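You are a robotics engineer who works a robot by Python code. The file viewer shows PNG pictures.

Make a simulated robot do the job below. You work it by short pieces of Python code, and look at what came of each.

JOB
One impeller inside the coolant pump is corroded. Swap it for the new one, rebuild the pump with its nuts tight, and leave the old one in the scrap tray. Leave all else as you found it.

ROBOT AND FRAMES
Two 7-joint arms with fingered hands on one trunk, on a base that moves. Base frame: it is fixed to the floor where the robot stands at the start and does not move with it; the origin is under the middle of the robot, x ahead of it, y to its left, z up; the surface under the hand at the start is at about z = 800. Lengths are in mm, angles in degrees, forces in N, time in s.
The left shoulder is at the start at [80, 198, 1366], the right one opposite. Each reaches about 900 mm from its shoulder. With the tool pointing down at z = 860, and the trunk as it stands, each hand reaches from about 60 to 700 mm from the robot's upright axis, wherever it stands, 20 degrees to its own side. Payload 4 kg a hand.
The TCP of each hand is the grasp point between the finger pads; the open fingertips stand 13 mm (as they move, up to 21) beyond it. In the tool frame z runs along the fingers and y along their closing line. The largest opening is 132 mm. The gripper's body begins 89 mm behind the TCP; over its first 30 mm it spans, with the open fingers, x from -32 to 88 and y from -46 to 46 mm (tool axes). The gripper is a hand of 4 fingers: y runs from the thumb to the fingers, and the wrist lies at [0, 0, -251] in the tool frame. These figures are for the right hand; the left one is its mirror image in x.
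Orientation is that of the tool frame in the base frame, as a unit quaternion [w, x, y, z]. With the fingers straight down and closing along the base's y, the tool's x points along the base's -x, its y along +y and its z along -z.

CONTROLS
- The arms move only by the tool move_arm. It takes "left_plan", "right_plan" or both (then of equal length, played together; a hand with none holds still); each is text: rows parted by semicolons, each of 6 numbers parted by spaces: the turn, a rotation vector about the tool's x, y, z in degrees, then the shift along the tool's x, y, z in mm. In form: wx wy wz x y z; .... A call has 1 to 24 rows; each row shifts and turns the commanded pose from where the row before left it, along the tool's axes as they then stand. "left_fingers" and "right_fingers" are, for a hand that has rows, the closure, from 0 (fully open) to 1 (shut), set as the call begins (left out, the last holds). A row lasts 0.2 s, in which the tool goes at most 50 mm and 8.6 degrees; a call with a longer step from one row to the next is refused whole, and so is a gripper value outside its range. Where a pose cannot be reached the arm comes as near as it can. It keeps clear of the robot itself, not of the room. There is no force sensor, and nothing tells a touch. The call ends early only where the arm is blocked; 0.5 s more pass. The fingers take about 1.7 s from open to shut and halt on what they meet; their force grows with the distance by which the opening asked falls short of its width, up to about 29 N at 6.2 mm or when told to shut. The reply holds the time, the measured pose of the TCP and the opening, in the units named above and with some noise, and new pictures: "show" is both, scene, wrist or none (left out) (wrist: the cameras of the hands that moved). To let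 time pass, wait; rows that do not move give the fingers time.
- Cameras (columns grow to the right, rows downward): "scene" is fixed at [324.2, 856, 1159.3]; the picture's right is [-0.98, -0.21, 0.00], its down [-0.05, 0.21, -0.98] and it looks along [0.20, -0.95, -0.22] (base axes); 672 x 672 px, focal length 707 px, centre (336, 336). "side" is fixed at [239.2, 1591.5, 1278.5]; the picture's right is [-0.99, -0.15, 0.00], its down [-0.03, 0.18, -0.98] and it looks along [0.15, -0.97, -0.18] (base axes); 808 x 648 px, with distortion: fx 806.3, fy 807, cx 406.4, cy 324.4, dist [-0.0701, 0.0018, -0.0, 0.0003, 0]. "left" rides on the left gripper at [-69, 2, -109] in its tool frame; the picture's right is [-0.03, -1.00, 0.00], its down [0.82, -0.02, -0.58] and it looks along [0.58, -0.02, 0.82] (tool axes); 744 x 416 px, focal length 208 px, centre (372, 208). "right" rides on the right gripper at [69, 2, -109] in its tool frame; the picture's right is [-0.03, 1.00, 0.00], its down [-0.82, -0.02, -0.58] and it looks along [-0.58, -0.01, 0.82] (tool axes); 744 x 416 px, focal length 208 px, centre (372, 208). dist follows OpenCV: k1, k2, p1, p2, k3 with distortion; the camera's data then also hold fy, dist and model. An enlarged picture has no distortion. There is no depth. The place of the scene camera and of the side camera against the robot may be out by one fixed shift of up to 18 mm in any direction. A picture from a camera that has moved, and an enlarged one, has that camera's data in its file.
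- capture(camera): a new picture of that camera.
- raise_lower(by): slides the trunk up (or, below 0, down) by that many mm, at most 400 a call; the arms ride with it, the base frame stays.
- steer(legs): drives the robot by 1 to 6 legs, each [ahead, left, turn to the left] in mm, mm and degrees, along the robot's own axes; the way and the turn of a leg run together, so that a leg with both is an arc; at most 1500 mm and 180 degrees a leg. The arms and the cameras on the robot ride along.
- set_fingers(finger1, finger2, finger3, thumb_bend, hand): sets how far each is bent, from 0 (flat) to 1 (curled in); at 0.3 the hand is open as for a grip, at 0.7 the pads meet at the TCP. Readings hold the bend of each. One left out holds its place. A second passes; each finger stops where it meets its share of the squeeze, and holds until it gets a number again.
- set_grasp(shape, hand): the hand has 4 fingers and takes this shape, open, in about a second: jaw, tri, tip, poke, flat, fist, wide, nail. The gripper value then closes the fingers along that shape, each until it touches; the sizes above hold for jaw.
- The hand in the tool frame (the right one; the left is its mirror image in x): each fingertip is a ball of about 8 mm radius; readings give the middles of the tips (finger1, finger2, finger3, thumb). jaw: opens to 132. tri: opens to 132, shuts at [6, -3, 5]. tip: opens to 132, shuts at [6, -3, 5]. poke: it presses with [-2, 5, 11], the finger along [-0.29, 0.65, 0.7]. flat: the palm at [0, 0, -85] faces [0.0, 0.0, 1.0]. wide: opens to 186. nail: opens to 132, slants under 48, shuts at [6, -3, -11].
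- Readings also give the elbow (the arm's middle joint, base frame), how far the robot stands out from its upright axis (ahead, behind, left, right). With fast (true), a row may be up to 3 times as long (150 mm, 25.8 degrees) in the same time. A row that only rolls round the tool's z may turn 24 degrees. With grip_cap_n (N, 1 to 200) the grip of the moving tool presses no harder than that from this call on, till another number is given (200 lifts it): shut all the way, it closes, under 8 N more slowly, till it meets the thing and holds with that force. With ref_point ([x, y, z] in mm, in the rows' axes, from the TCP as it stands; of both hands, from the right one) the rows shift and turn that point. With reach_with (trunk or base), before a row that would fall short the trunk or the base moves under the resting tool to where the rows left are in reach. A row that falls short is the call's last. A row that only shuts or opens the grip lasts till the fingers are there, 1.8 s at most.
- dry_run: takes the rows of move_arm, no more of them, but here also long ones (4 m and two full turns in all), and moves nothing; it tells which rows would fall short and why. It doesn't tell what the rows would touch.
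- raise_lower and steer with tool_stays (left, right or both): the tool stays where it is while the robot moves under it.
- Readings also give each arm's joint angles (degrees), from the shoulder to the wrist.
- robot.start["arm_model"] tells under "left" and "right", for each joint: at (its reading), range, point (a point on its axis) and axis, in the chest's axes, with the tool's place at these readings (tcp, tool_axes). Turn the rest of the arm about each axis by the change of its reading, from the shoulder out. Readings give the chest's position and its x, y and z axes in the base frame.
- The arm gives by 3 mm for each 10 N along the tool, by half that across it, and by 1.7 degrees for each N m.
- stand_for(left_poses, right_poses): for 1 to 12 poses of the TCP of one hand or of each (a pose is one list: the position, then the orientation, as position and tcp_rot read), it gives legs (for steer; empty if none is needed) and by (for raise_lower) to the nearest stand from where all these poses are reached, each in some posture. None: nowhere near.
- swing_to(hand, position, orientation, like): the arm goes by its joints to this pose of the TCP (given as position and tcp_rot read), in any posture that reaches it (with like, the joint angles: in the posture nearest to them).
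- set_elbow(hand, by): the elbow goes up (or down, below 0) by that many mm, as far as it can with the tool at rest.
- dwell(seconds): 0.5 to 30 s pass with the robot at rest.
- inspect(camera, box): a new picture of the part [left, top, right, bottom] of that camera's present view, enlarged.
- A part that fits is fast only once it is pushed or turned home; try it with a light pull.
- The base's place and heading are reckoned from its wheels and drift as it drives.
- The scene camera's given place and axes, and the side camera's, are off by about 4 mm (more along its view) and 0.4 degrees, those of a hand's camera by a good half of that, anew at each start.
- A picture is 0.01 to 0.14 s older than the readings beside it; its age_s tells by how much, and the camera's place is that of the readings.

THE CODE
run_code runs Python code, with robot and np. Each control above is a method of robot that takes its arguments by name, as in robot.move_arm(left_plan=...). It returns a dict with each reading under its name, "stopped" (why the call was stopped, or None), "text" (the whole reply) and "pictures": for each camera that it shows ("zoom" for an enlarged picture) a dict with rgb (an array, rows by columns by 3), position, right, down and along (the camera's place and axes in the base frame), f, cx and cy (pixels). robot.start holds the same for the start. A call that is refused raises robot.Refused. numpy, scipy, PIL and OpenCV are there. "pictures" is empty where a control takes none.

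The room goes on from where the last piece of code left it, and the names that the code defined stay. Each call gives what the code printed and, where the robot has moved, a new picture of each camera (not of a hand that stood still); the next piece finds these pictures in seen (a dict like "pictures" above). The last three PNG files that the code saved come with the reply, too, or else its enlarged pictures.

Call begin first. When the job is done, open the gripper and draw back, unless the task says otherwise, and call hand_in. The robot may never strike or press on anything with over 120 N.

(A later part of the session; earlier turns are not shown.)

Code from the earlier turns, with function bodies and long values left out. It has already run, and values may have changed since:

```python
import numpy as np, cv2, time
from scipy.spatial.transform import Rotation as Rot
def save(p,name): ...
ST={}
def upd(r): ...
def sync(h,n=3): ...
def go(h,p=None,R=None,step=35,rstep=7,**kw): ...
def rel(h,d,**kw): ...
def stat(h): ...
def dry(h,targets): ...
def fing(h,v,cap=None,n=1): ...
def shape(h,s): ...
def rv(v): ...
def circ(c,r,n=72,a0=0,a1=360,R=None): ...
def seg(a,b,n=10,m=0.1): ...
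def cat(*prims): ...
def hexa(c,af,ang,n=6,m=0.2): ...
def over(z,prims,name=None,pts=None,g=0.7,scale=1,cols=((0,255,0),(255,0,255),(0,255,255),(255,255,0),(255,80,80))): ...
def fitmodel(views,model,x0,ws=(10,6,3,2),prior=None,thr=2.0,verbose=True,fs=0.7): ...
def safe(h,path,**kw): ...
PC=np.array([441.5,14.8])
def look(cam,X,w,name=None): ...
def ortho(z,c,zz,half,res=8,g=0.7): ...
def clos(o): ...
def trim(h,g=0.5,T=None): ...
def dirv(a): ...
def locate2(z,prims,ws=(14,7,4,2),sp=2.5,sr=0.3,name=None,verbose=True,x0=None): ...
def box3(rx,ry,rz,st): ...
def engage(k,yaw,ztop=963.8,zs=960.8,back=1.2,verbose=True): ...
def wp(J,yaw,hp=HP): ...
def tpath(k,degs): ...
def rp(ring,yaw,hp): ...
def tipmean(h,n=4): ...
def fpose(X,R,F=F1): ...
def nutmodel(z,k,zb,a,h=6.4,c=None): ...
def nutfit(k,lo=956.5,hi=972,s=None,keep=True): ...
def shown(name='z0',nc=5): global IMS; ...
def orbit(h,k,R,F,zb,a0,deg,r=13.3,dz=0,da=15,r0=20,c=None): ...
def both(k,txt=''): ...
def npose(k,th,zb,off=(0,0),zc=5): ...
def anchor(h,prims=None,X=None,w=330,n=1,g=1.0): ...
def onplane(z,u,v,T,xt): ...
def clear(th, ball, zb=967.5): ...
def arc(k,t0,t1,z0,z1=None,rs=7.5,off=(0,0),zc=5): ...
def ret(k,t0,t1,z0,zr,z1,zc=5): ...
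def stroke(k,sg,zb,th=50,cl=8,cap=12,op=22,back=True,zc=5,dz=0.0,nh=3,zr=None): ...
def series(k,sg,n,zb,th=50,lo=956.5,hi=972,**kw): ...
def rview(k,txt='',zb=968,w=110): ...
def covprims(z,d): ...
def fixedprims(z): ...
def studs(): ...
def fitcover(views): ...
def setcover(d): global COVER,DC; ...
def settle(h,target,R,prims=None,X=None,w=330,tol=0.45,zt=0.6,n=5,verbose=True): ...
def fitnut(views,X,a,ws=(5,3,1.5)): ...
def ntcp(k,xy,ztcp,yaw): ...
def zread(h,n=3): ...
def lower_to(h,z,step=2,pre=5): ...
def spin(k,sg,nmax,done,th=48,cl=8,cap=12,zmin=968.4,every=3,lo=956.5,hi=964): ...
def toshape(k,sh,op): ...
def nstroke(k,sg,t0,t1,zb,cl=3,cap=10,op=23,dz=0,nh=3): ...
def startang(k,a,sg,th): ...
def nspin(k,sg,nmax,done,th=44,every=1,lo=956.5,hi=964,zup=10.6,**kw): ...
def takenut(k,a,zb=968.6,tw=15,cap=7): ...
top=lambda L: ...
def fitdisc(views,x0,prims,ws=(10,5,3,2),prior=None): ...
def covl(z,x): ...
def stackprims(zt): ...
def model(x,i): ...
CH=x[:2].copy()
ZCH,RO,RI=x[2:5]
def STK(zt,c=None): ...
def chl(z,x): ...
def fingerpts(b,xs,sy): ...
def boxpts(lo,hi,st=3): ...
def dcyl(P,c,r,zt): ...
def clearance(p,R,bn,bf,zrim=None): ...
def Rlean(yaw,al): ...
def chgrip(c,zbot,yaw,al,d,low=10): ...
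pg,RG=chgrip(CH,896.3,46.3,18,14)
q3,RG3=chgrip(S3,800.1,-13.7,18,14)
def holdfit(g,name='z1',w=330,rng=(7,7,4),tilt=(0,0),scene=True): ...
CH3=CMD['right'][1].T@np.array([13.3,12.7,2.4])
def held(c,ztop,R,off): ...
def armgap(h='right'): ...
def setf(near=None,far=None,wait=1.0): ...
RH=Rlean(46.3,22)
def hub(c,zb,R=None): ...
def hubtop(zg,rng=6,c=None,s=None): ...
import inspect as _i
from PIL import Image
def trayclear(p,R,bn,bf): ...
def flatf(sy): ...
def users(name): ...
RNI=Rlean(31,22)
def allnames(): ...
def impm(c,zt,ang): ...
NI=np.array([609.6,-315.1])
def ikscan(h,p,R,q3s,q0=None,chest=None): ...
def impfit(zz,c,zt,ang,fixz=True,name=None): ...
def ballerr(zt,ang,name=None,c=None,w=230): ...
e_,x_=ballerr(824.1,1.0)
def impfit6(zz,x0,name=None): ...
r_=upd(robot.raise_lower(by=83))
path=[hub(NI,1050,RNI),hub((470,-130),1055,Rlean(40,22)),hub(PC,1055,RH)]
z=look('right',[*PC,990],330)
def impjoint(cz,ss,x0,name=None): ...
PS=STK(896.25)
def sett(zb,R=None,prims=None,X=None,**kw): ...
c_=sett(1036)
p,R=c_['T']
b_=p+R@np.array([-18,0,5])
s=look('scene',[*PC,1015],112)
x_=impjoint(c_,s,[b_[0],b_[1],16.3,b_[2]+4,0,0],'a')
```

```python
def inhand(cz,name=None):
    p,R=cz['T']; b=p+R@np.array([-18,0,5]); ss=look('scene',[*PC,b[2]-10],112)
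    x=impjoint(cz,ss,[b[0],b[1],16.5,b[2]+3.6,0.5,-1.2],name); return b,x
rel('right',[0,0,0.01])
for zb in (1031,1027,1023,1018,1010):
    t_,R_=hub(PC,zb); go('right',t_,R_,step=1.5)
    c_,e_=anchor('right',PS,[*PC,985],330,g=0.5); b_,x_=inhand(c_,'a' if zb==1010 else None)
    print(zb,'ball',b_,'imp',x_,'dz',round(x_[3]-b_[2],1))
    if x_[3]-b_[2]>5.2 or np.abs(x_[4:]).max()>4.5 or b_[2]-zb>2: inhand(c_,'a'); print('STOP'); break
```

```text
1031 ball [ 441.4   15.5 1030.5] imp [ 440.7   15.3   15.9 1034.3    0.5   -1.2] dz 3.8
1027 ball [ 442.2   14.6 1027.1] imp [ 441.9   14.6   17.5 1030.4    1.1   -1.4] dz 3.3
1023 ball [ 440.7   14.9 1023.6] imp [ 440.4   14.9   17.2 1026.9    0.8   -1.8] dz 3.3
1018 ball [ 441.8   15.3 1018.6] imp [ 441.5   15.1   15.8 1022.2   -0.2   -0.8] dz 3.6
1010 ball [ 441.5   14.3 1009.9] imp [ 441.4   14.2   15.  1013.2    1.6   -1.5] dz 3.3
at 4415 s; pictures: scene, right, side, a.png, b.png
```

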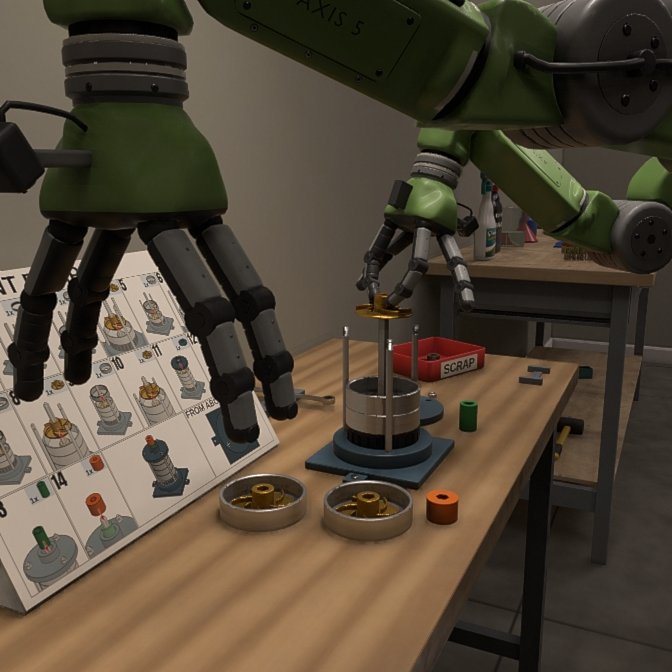

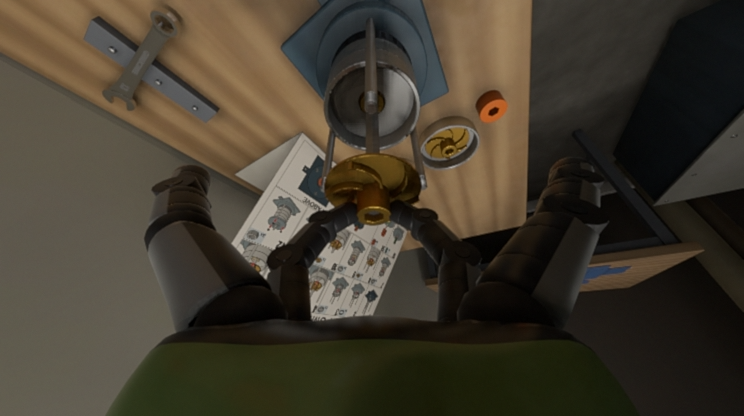

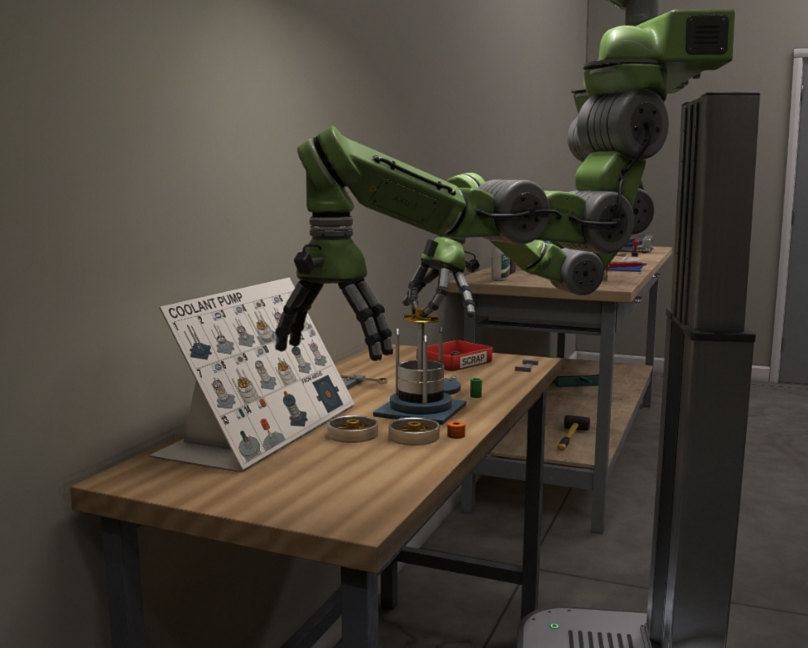

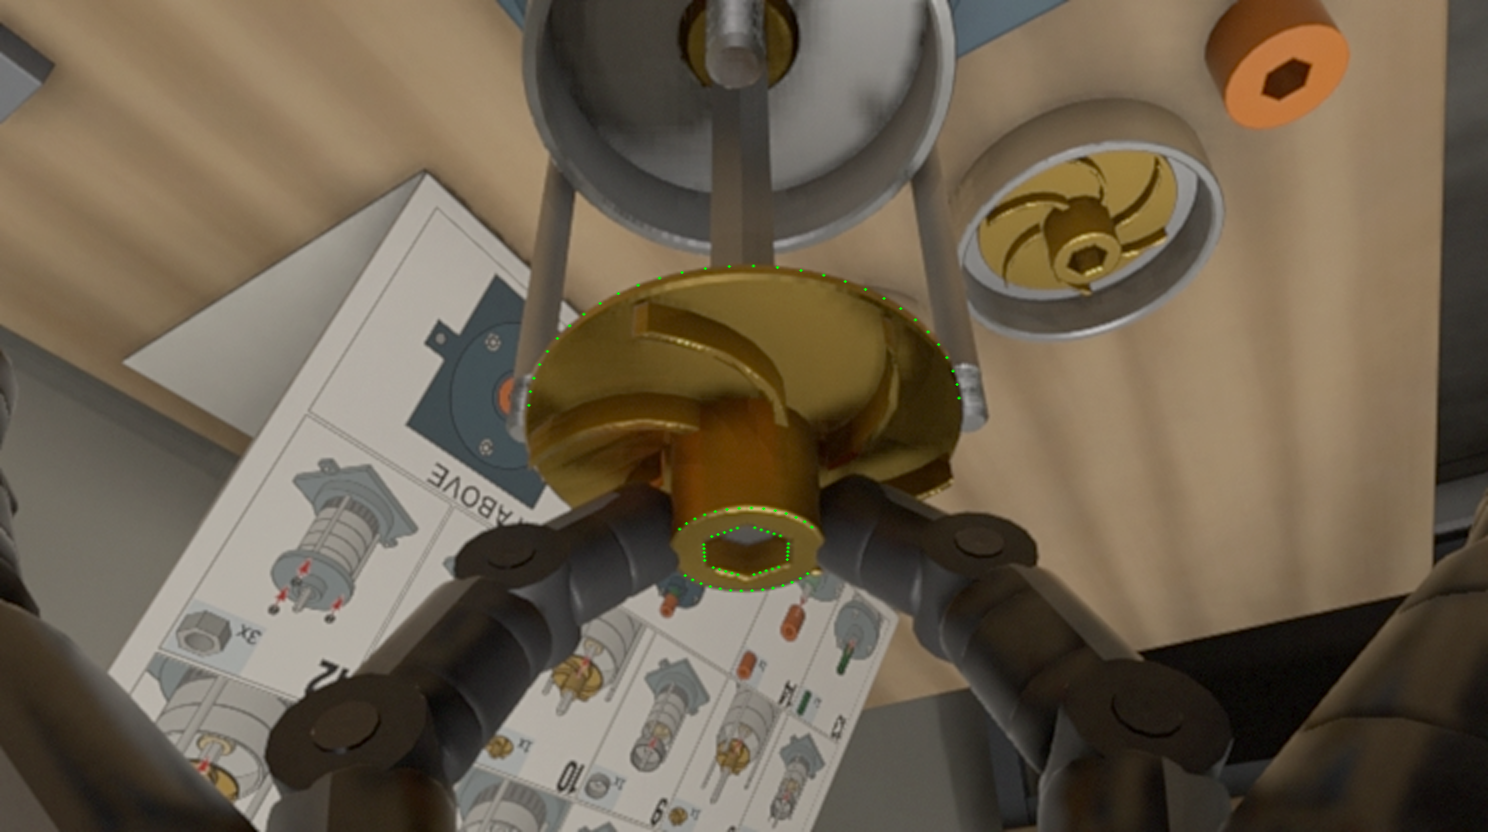

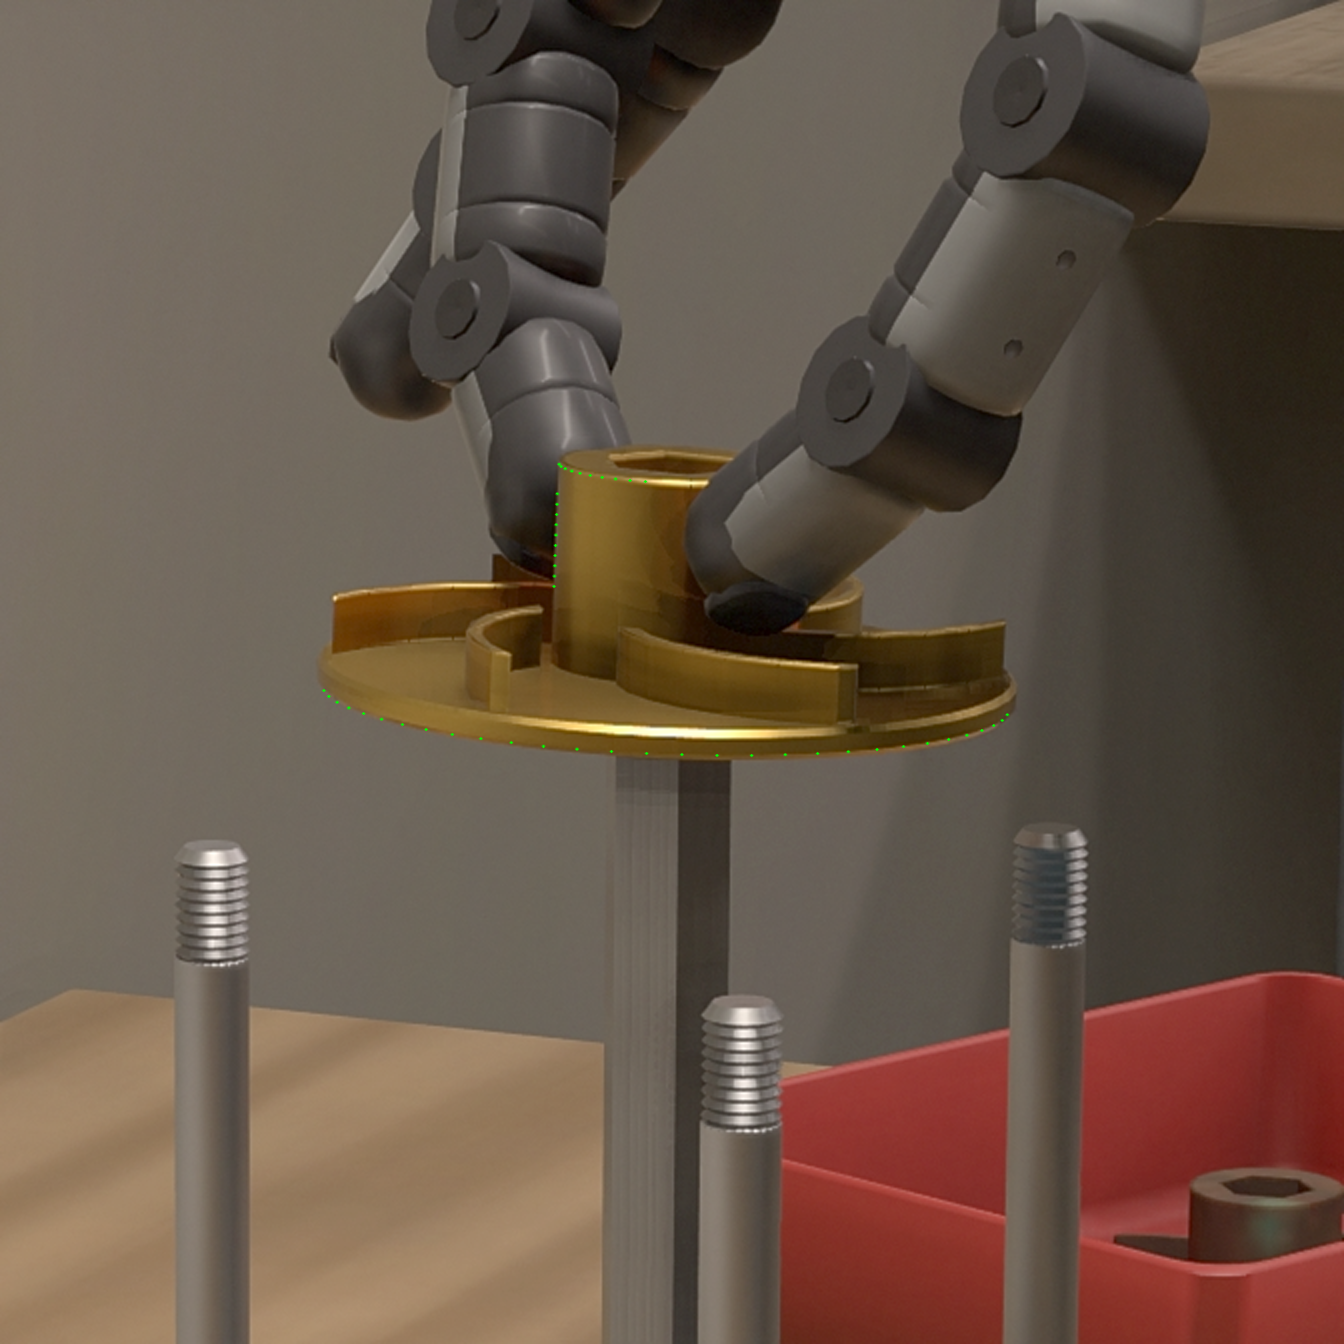

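```python
for zb in (1002,992,982,972,962,952,942,932,922):
    t_,R_=hub(PC,zb); go('right',t_,R_,step=2)
    c_,e_=anchor('right',PS,[*PC,min(zb-10,985)],400,g=0.6); p,R=c_['T']; b_=p+R@np.array([-18,0,5])
    ht=hubtop(b_[2]+3.6)
    print(zb,'ball',b_,'read',np.array(ST['right_position'])-t_,'hubtop',ht[:2],'dz',round(ht[0]-b_[2],1),ST['right_fingertips'][1:3])
    if (ht[0]-b_[2]>5.6 and ht[1]>1.5) or b_[2]-zb>2.2 or np.linalg.norm(b_[:2]-PC)>2.5: print('STOP'); break
over(c_,[PS],'a',scale=2); s=look('scene',[*PC,940],150); save(s,'b')
```

```text
1002 ball [ 441.3   14.7 1001.5] read [ 0.8  0.3 -0.7] hubtop (np.float64(1005.5), 0.65) dz 4.0 [[-17.3, 18.1, 5.9], [-16.8, -16.4, 5.0]]
992 ball [442.1  14.7 991.4] read [ 2.4  1.2 -2.1] hubtop (np.float64(995.2), 0.68) dz 3.8 [[-17.3, 18.1, 5.9], [-16.8, -16.4, 5.0]]
982 ball [441.3  14.6 981.9] read [ 1.2 -0.2  0.6] hubtop (np.float64(985.9), 0.65) dz 4.0 [[-17.3, 18.1, 5.9], [-16.8, -16.4, 5.0]]
972 ball [440.7  15.  972.6] read [0.3 0.8 1.2] hubtop (np.float64(975.8), 0.66) dz 3.2 [[-17.3, 18.1, 5.9], [-16.8, -16.4, 5.0]]
962 ball [441.4  14.  963. ] read [ 2.3  0.5 -0.3] hubtop (np.float64(966.4), 0.7) dz 3.4 [[-17.3, 18.1, 5.9], [-16.8, -16.4, 5.0]]
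952 ball [442.2  15.4 951.6] read [ 0.9  0.5 -0.1] hubtop (np.float64(955.0), 0.88) dz 3.4 [[-17.3, 18.1, 5.9], [-16.8, -16.4, 5.0]]
942 ball [442.2  14.8 941.8] read [ 2.6  0.  -0.4] hubtop (np.float64(945.0), 0.81) dz 3.2 [[-17.3, 18.1, 5.9], [-16.8, -16.4, 5.0]]
932 ball [442.   14.9 931.8] read [ 2.1  1.  -0.2] hubtop (np.float64(935.0), 0.58) dz 3.2 [[-17.3, 18.1, 5.9], [-16.8, -16.4, 5.0]]
922 ball [441.5  15.6 921.8] read [1.1 1.7 0.1] hubtop (np.float64(924.8), 0.57) dz 3.0 [[-17.6, 15.6, 6.4], [-16.8, -16.4, 5.0]]
at 4427 s; pictures: scene, right, side, a.png, b.png
```

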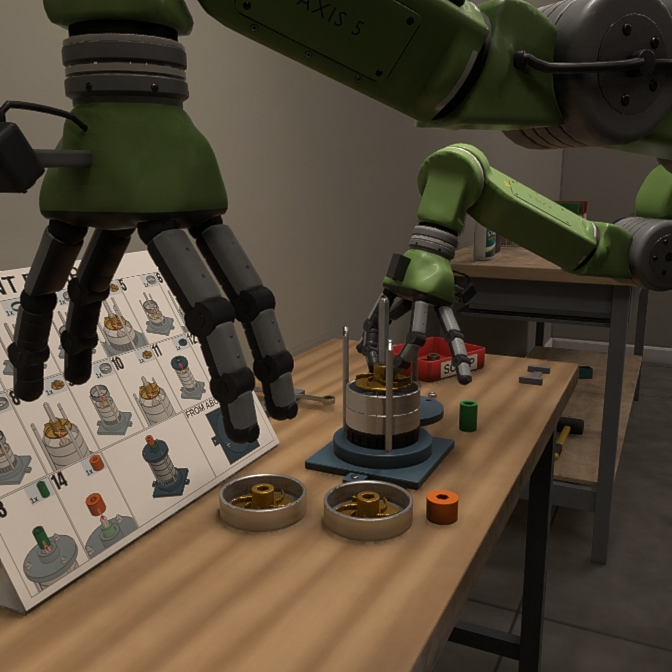

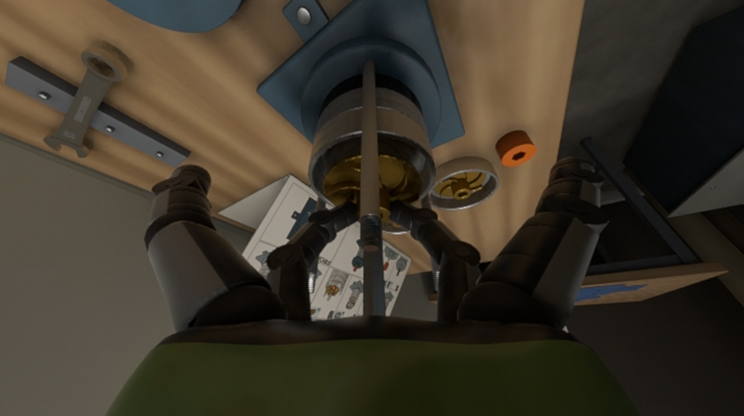

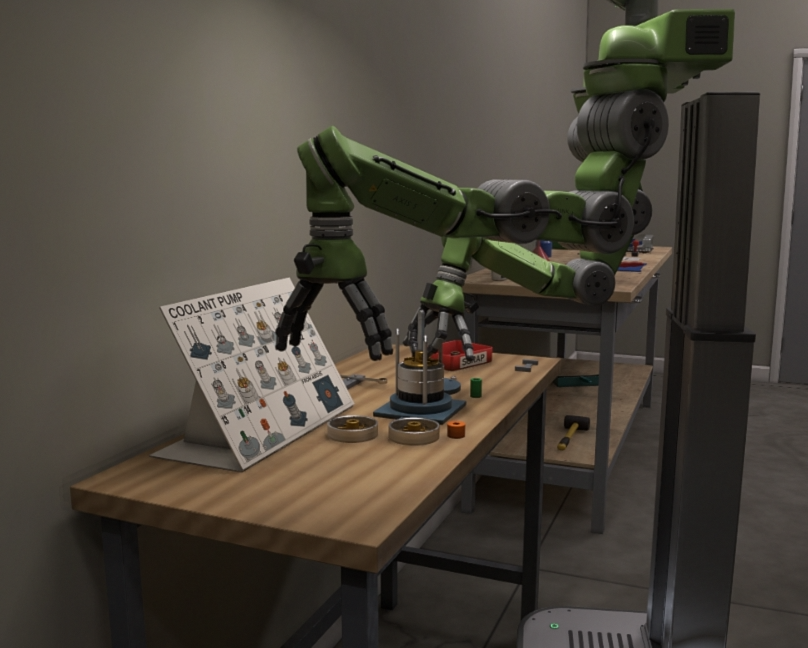

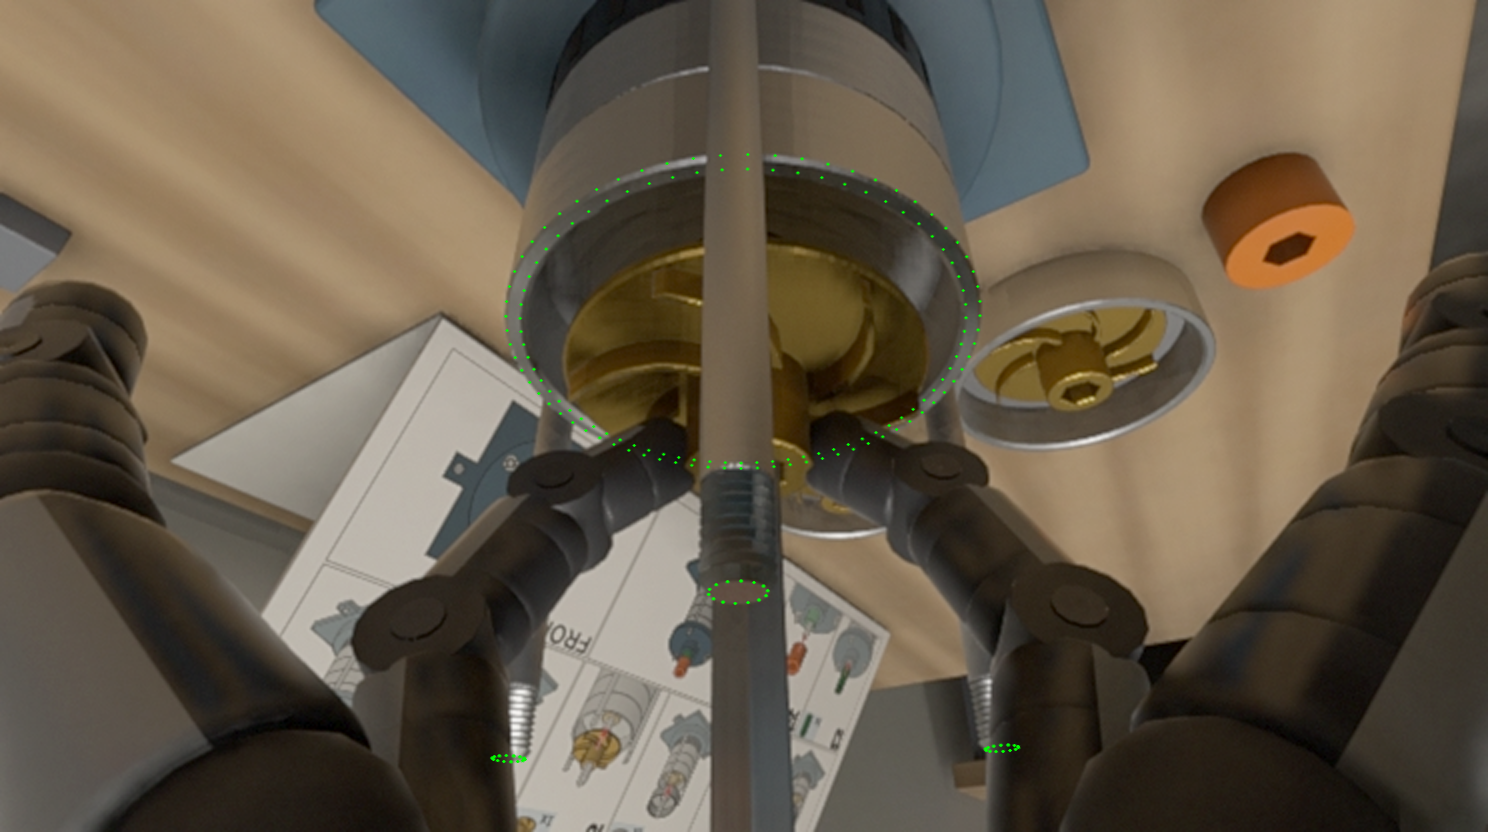

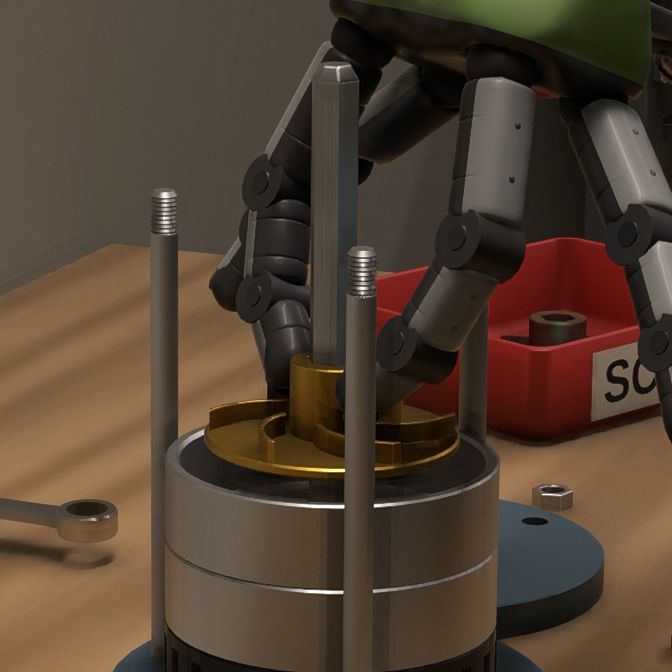

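```python
for zb in (914,907,902,898.8):
    t_,R_=hub(PC,zb); go('right',t_,R_,step=1.5)
    c_,e_=anchor('right',PS,[*PC,min(zb-10,985)],400,g=0.6); p,R=c_['T']; b_=p+R@np.array([-18,0,5])
    ht=hubtop(b_[2]+3.3,3)
    print(zb,'ball',b_,'read',np.array(ST['right_position'])-t_,'hubtop',ht[:2],'dz',round(ht[0]-b_[2],1),ST['right_fingertips'][1:3])
    if b_[2]-zb>2.2 or np.linalg.norm(b_[:2]-PC)>2.5: print('STOP'); break
print(clearance(p,R,101,17,896.25))
over(c_,[PS],'a',scale=2); s=look('scene',[*PC,950],150); over(s,[circ([*PC,901.6],11.8,24)],'b',scale=2)
```

```text
914 ball [441.2  14.4 913.9] read [ 0.5  0.2 -1.2] hubtop (np.float64(916.6), 0.55) dz 2.7 [[-18.1, 16.9, 6.6], [-16.8, -16.4, 5.0]]
907 ball [441.1  14.5 906.3] read [ 1.6  1.  -1.5] hubtop (np.float64(909.2), 0.57) dz 2.9 [[-18.1, 16.9, 6.6], [-16.8, -16.4, 5.0]]
902 ball [440.8  14.1 902.1] read [0.4 0.4 0.4] hubtop (np.float64(904.4), 0.51) dz 2.3 [[-18.1, 16.9, 6.6], [-16.8, -16.4, 5.0]]
898.8 ball [441.8  14.7 899.3] read [1.1 0.  0.7] hubtop (np.float64(901.8), 0.51) dz 2.5 [[-18.1, 16.9, 6.6], [-16.8, -16.4, 5.0]]
{'palm': [12.9, 5.1, 75.4], 'box': [7.2, 42.8, 111.2], 'cam': [112.2, 63.3, 103.4], 'near': [56.6, 18.0, 31.9], 'far': [1.8, 20.0, 9.9]}
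at 4432 s; pictures: scene, right, side, a.png, b.png
```

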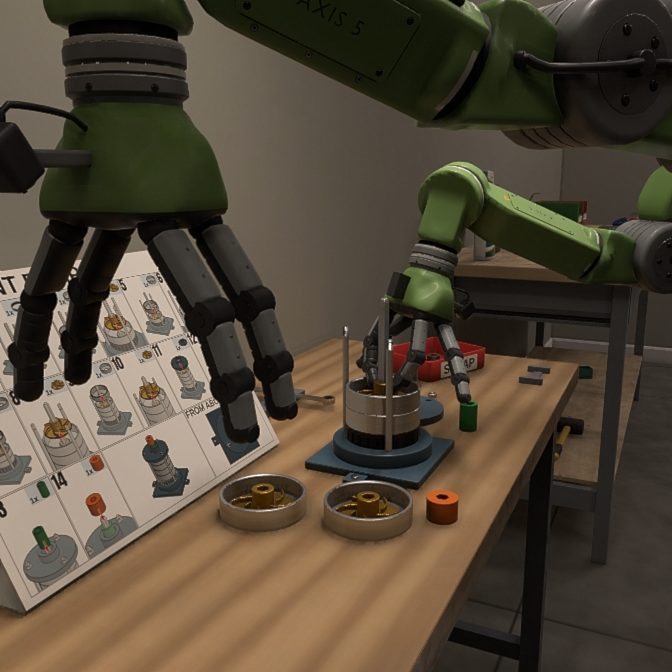

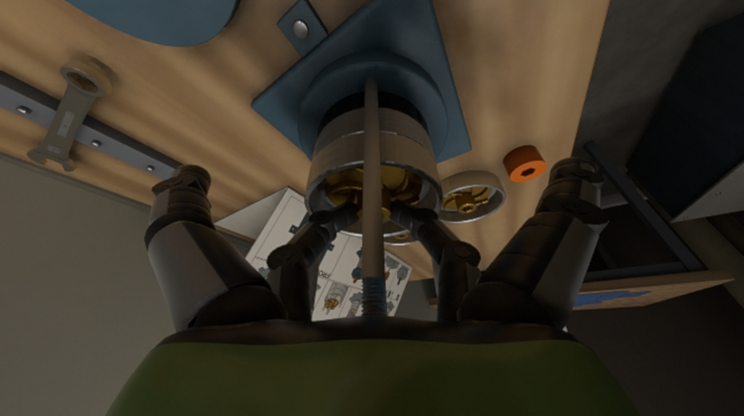

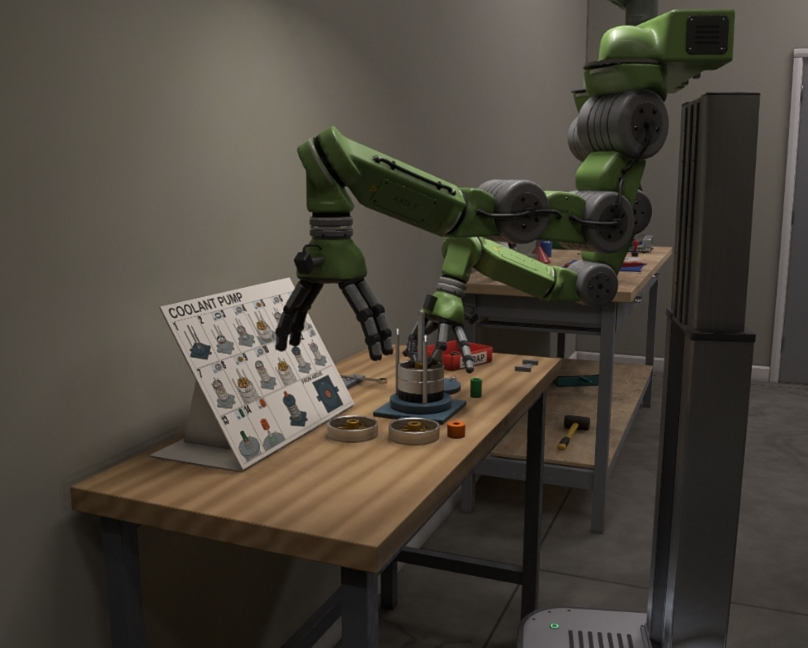

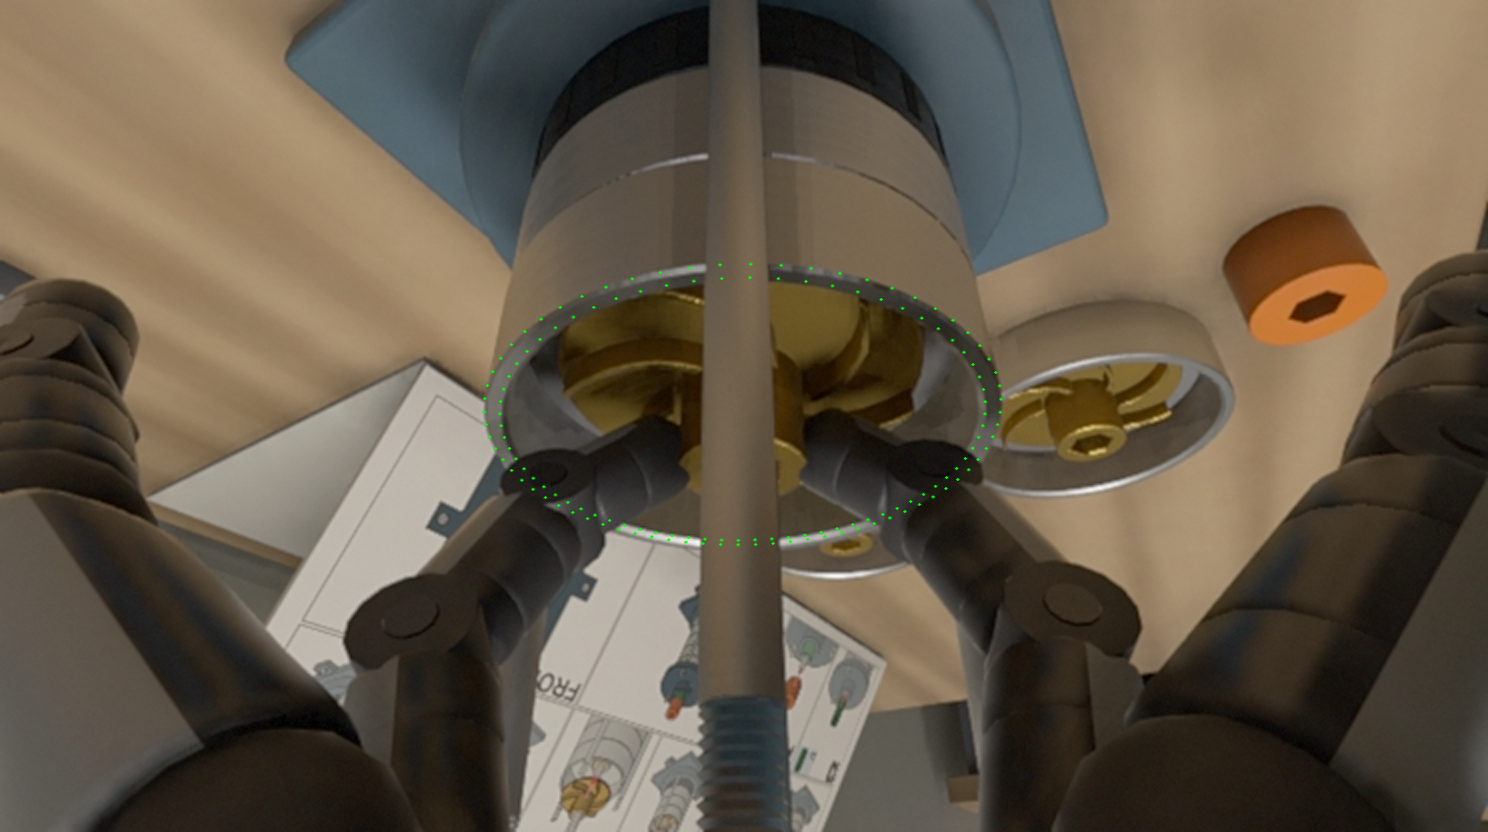

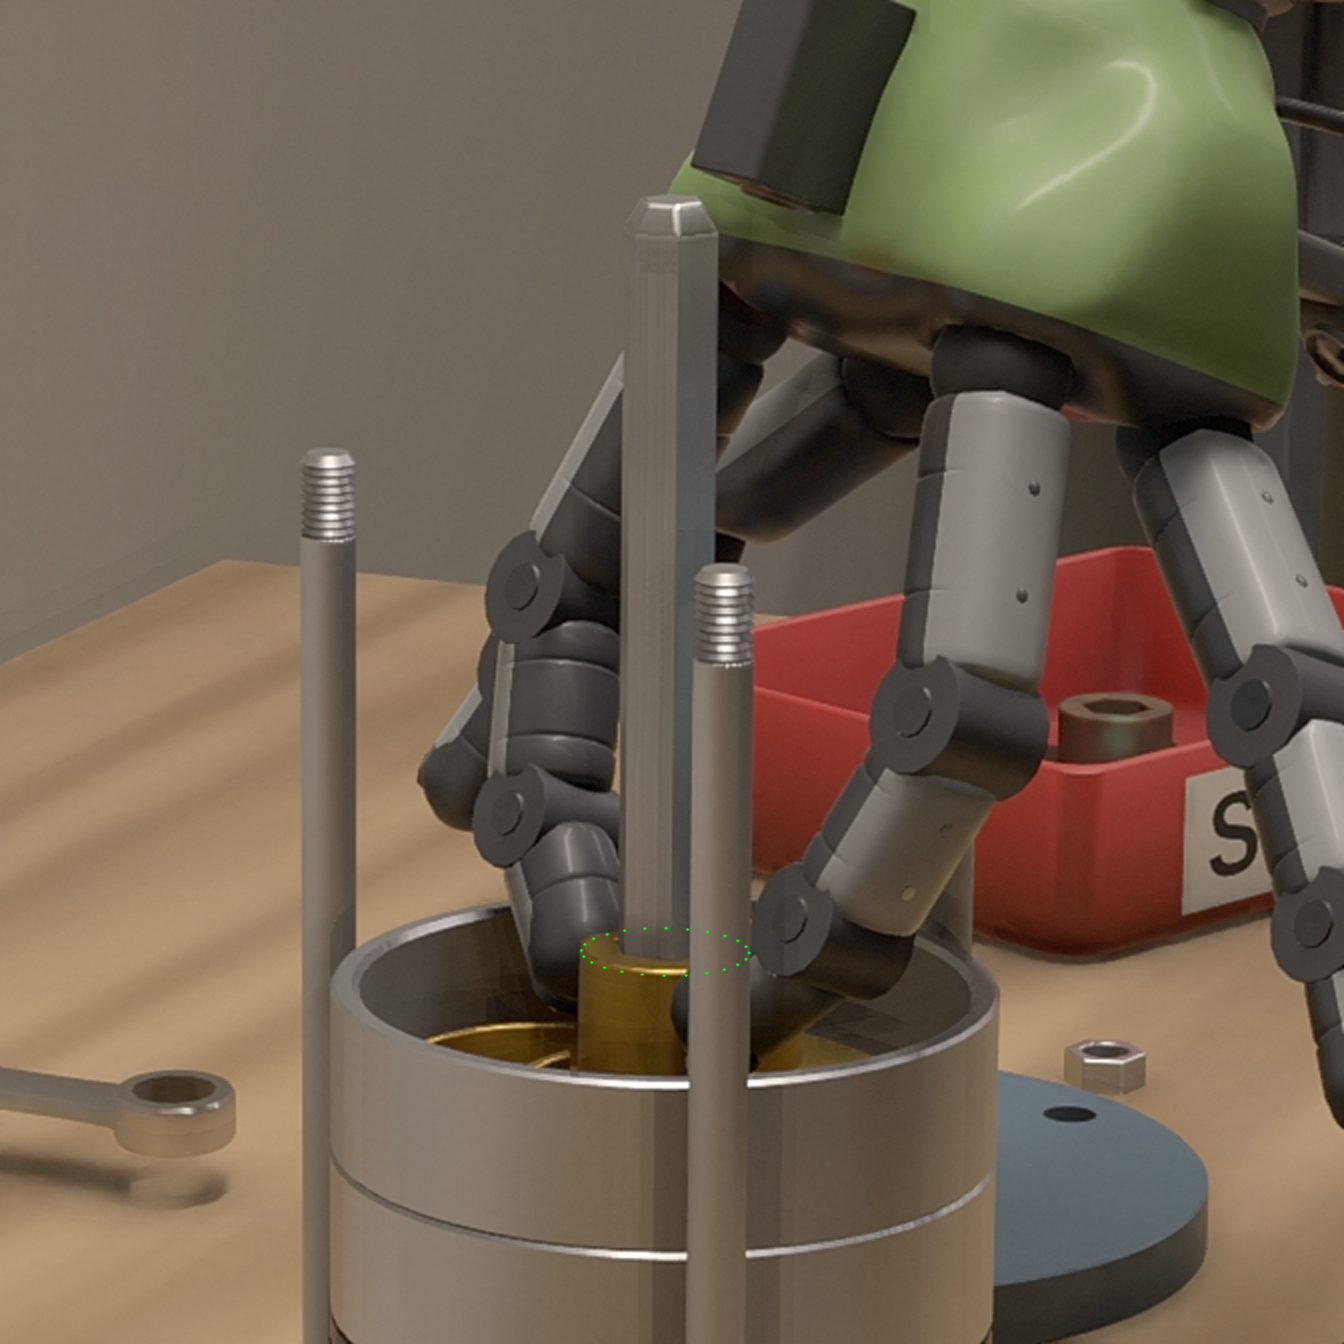

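```python
print(setf(far=0.66,wait=0)); print(setf(far=0.6,wait=0.5))
for zb in (910,930,960,1000,1045):
    t_,R_=hub(PC,zb); go('right',t_,R_,step=3 if zb<940 else 6)
    if zb<1010: c_,e_=anchor('right',PS,[*PC,min(zb-10,985)],400,g=0.6); print(zb,e_)
ht=hubtop(901.6,4); print(ht[:2])
over(ht[2],[circ([*PC,901.6],11.8,24),circ([*CH,896.25],RO,48)],'b',scale=2)
z=look('right',[*PC,900],200); save(z,'a')
```

```text
[[17.9, 102.6, -12.7], [-18.1, 16.9, 6.6], [-18.1, -17.2, 7.0], [18.1, -98.3, -10.0]]
[[17.9, 102.6, -12.7], [-17.7, 23.4, 5.2], [-17.7, -25.6, 5.9], [18.1, -98.3, -10.0]]
910 [-0.2 -0.7  0.5]
930 [ 0.2 -0.2 -1.1]
960 [-0.8  1.   0.8]
1000 [ 1.4  0.4 -0.9]
(np.float64(902.2), 0.55)
at 4443 s; pictures: scene, right, side, b.png, a.png
```

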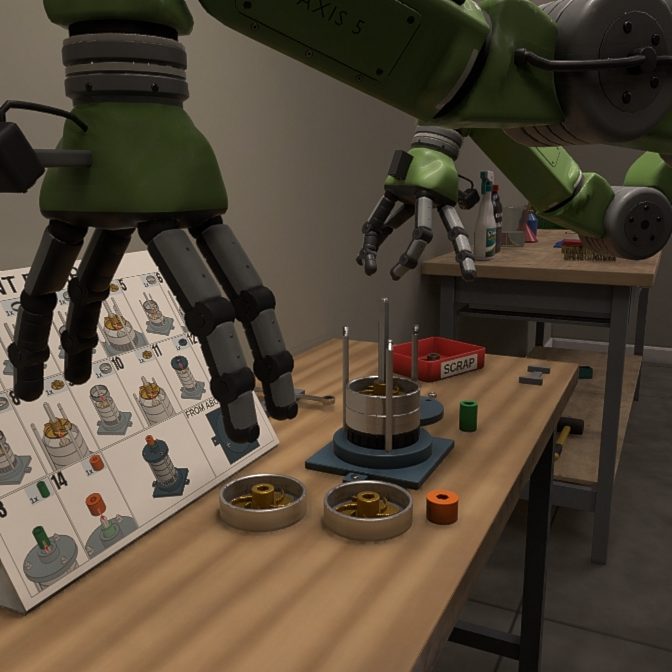

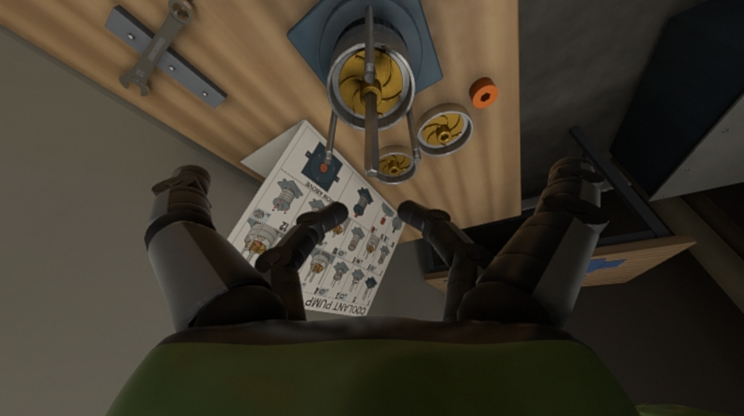

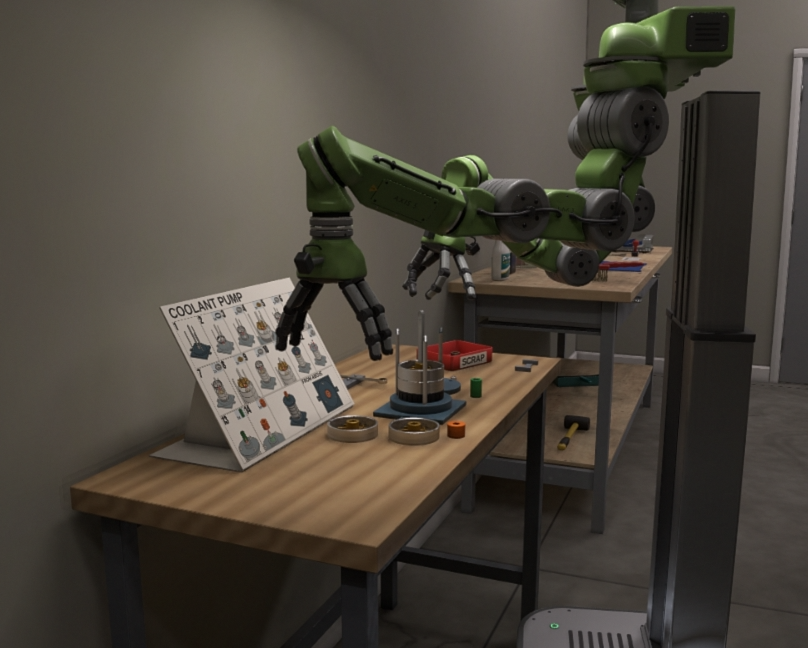

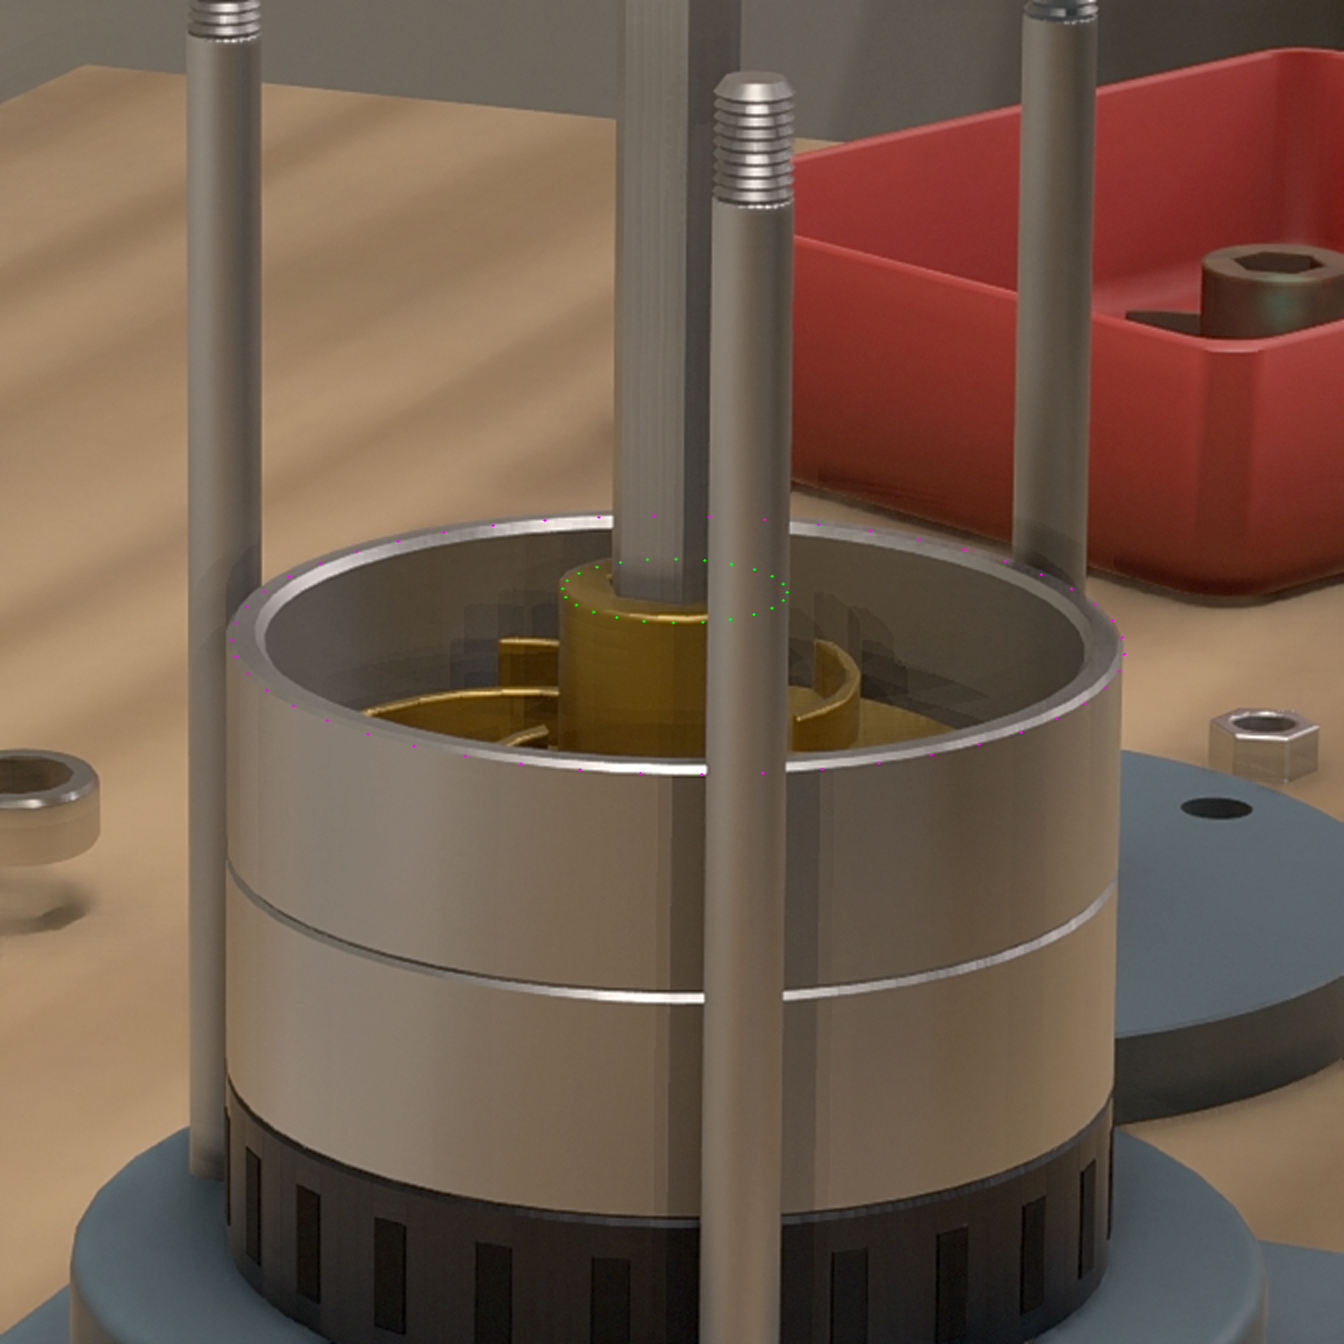

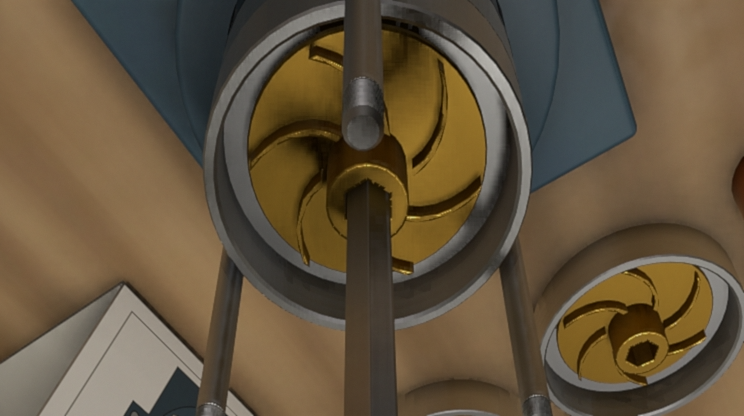

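```python
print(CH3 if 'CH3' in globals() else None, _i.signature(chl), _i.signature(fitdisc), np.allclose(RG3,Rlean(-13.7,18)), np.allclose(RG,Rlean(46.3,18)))
go('right',*hub(PC,1065),step=10)
shape('right','jaw'); fing('right',clos(106),cap=7,n=3); stat('right')
U3=np.array([547.7,186.5])
pg,Rg=chgrip(U3,799.9,-13.7,18,14,10); print(pg)
path=[(np.array([470,120,1060.]),Rlean(16,20)),(pg+[0,0,215],Rg),(pg+[0,0,80],Rg)]
print(dry('right',path+[(pg,Rg)]))
safe('right',path,step=18,rstep=4); sync('right'); stat('right')
z=look('right',[*U3,815],170); over(z,[cat(circ([*U3,824],RO,48),circ([*U3,824],RI,48))],'a',scale=2)
s=look('scene',[*U3,815],150); over(s,[cat(circ([*U3,824],RO,48),circ([*U3,824],RI,48))],'b',scale=2)
Image.fromarray(ortho(z,U3,827.2,20,res=16)).save('c.png')
```

```text
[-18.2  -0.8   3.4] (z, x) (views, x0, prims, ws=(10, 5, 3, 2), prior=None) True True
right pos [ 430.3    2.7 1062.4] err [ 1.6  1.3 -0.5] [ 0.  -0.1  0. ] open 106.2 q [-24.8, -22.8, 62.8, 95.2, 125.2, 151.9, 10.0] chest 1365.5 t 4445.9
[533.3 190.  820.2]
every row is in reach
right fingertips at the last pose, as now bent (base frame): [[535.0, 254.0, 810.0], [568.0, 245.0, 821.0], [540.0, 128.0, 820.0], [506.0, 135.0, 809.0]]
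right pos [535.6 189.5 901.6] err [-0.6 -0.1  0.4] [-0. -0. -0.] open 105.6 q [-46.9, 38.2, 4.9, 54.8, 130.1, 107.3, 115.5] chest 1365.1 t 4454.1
at 4454 s; pictures: scene, right, side, a.png, b.png, c.png
```

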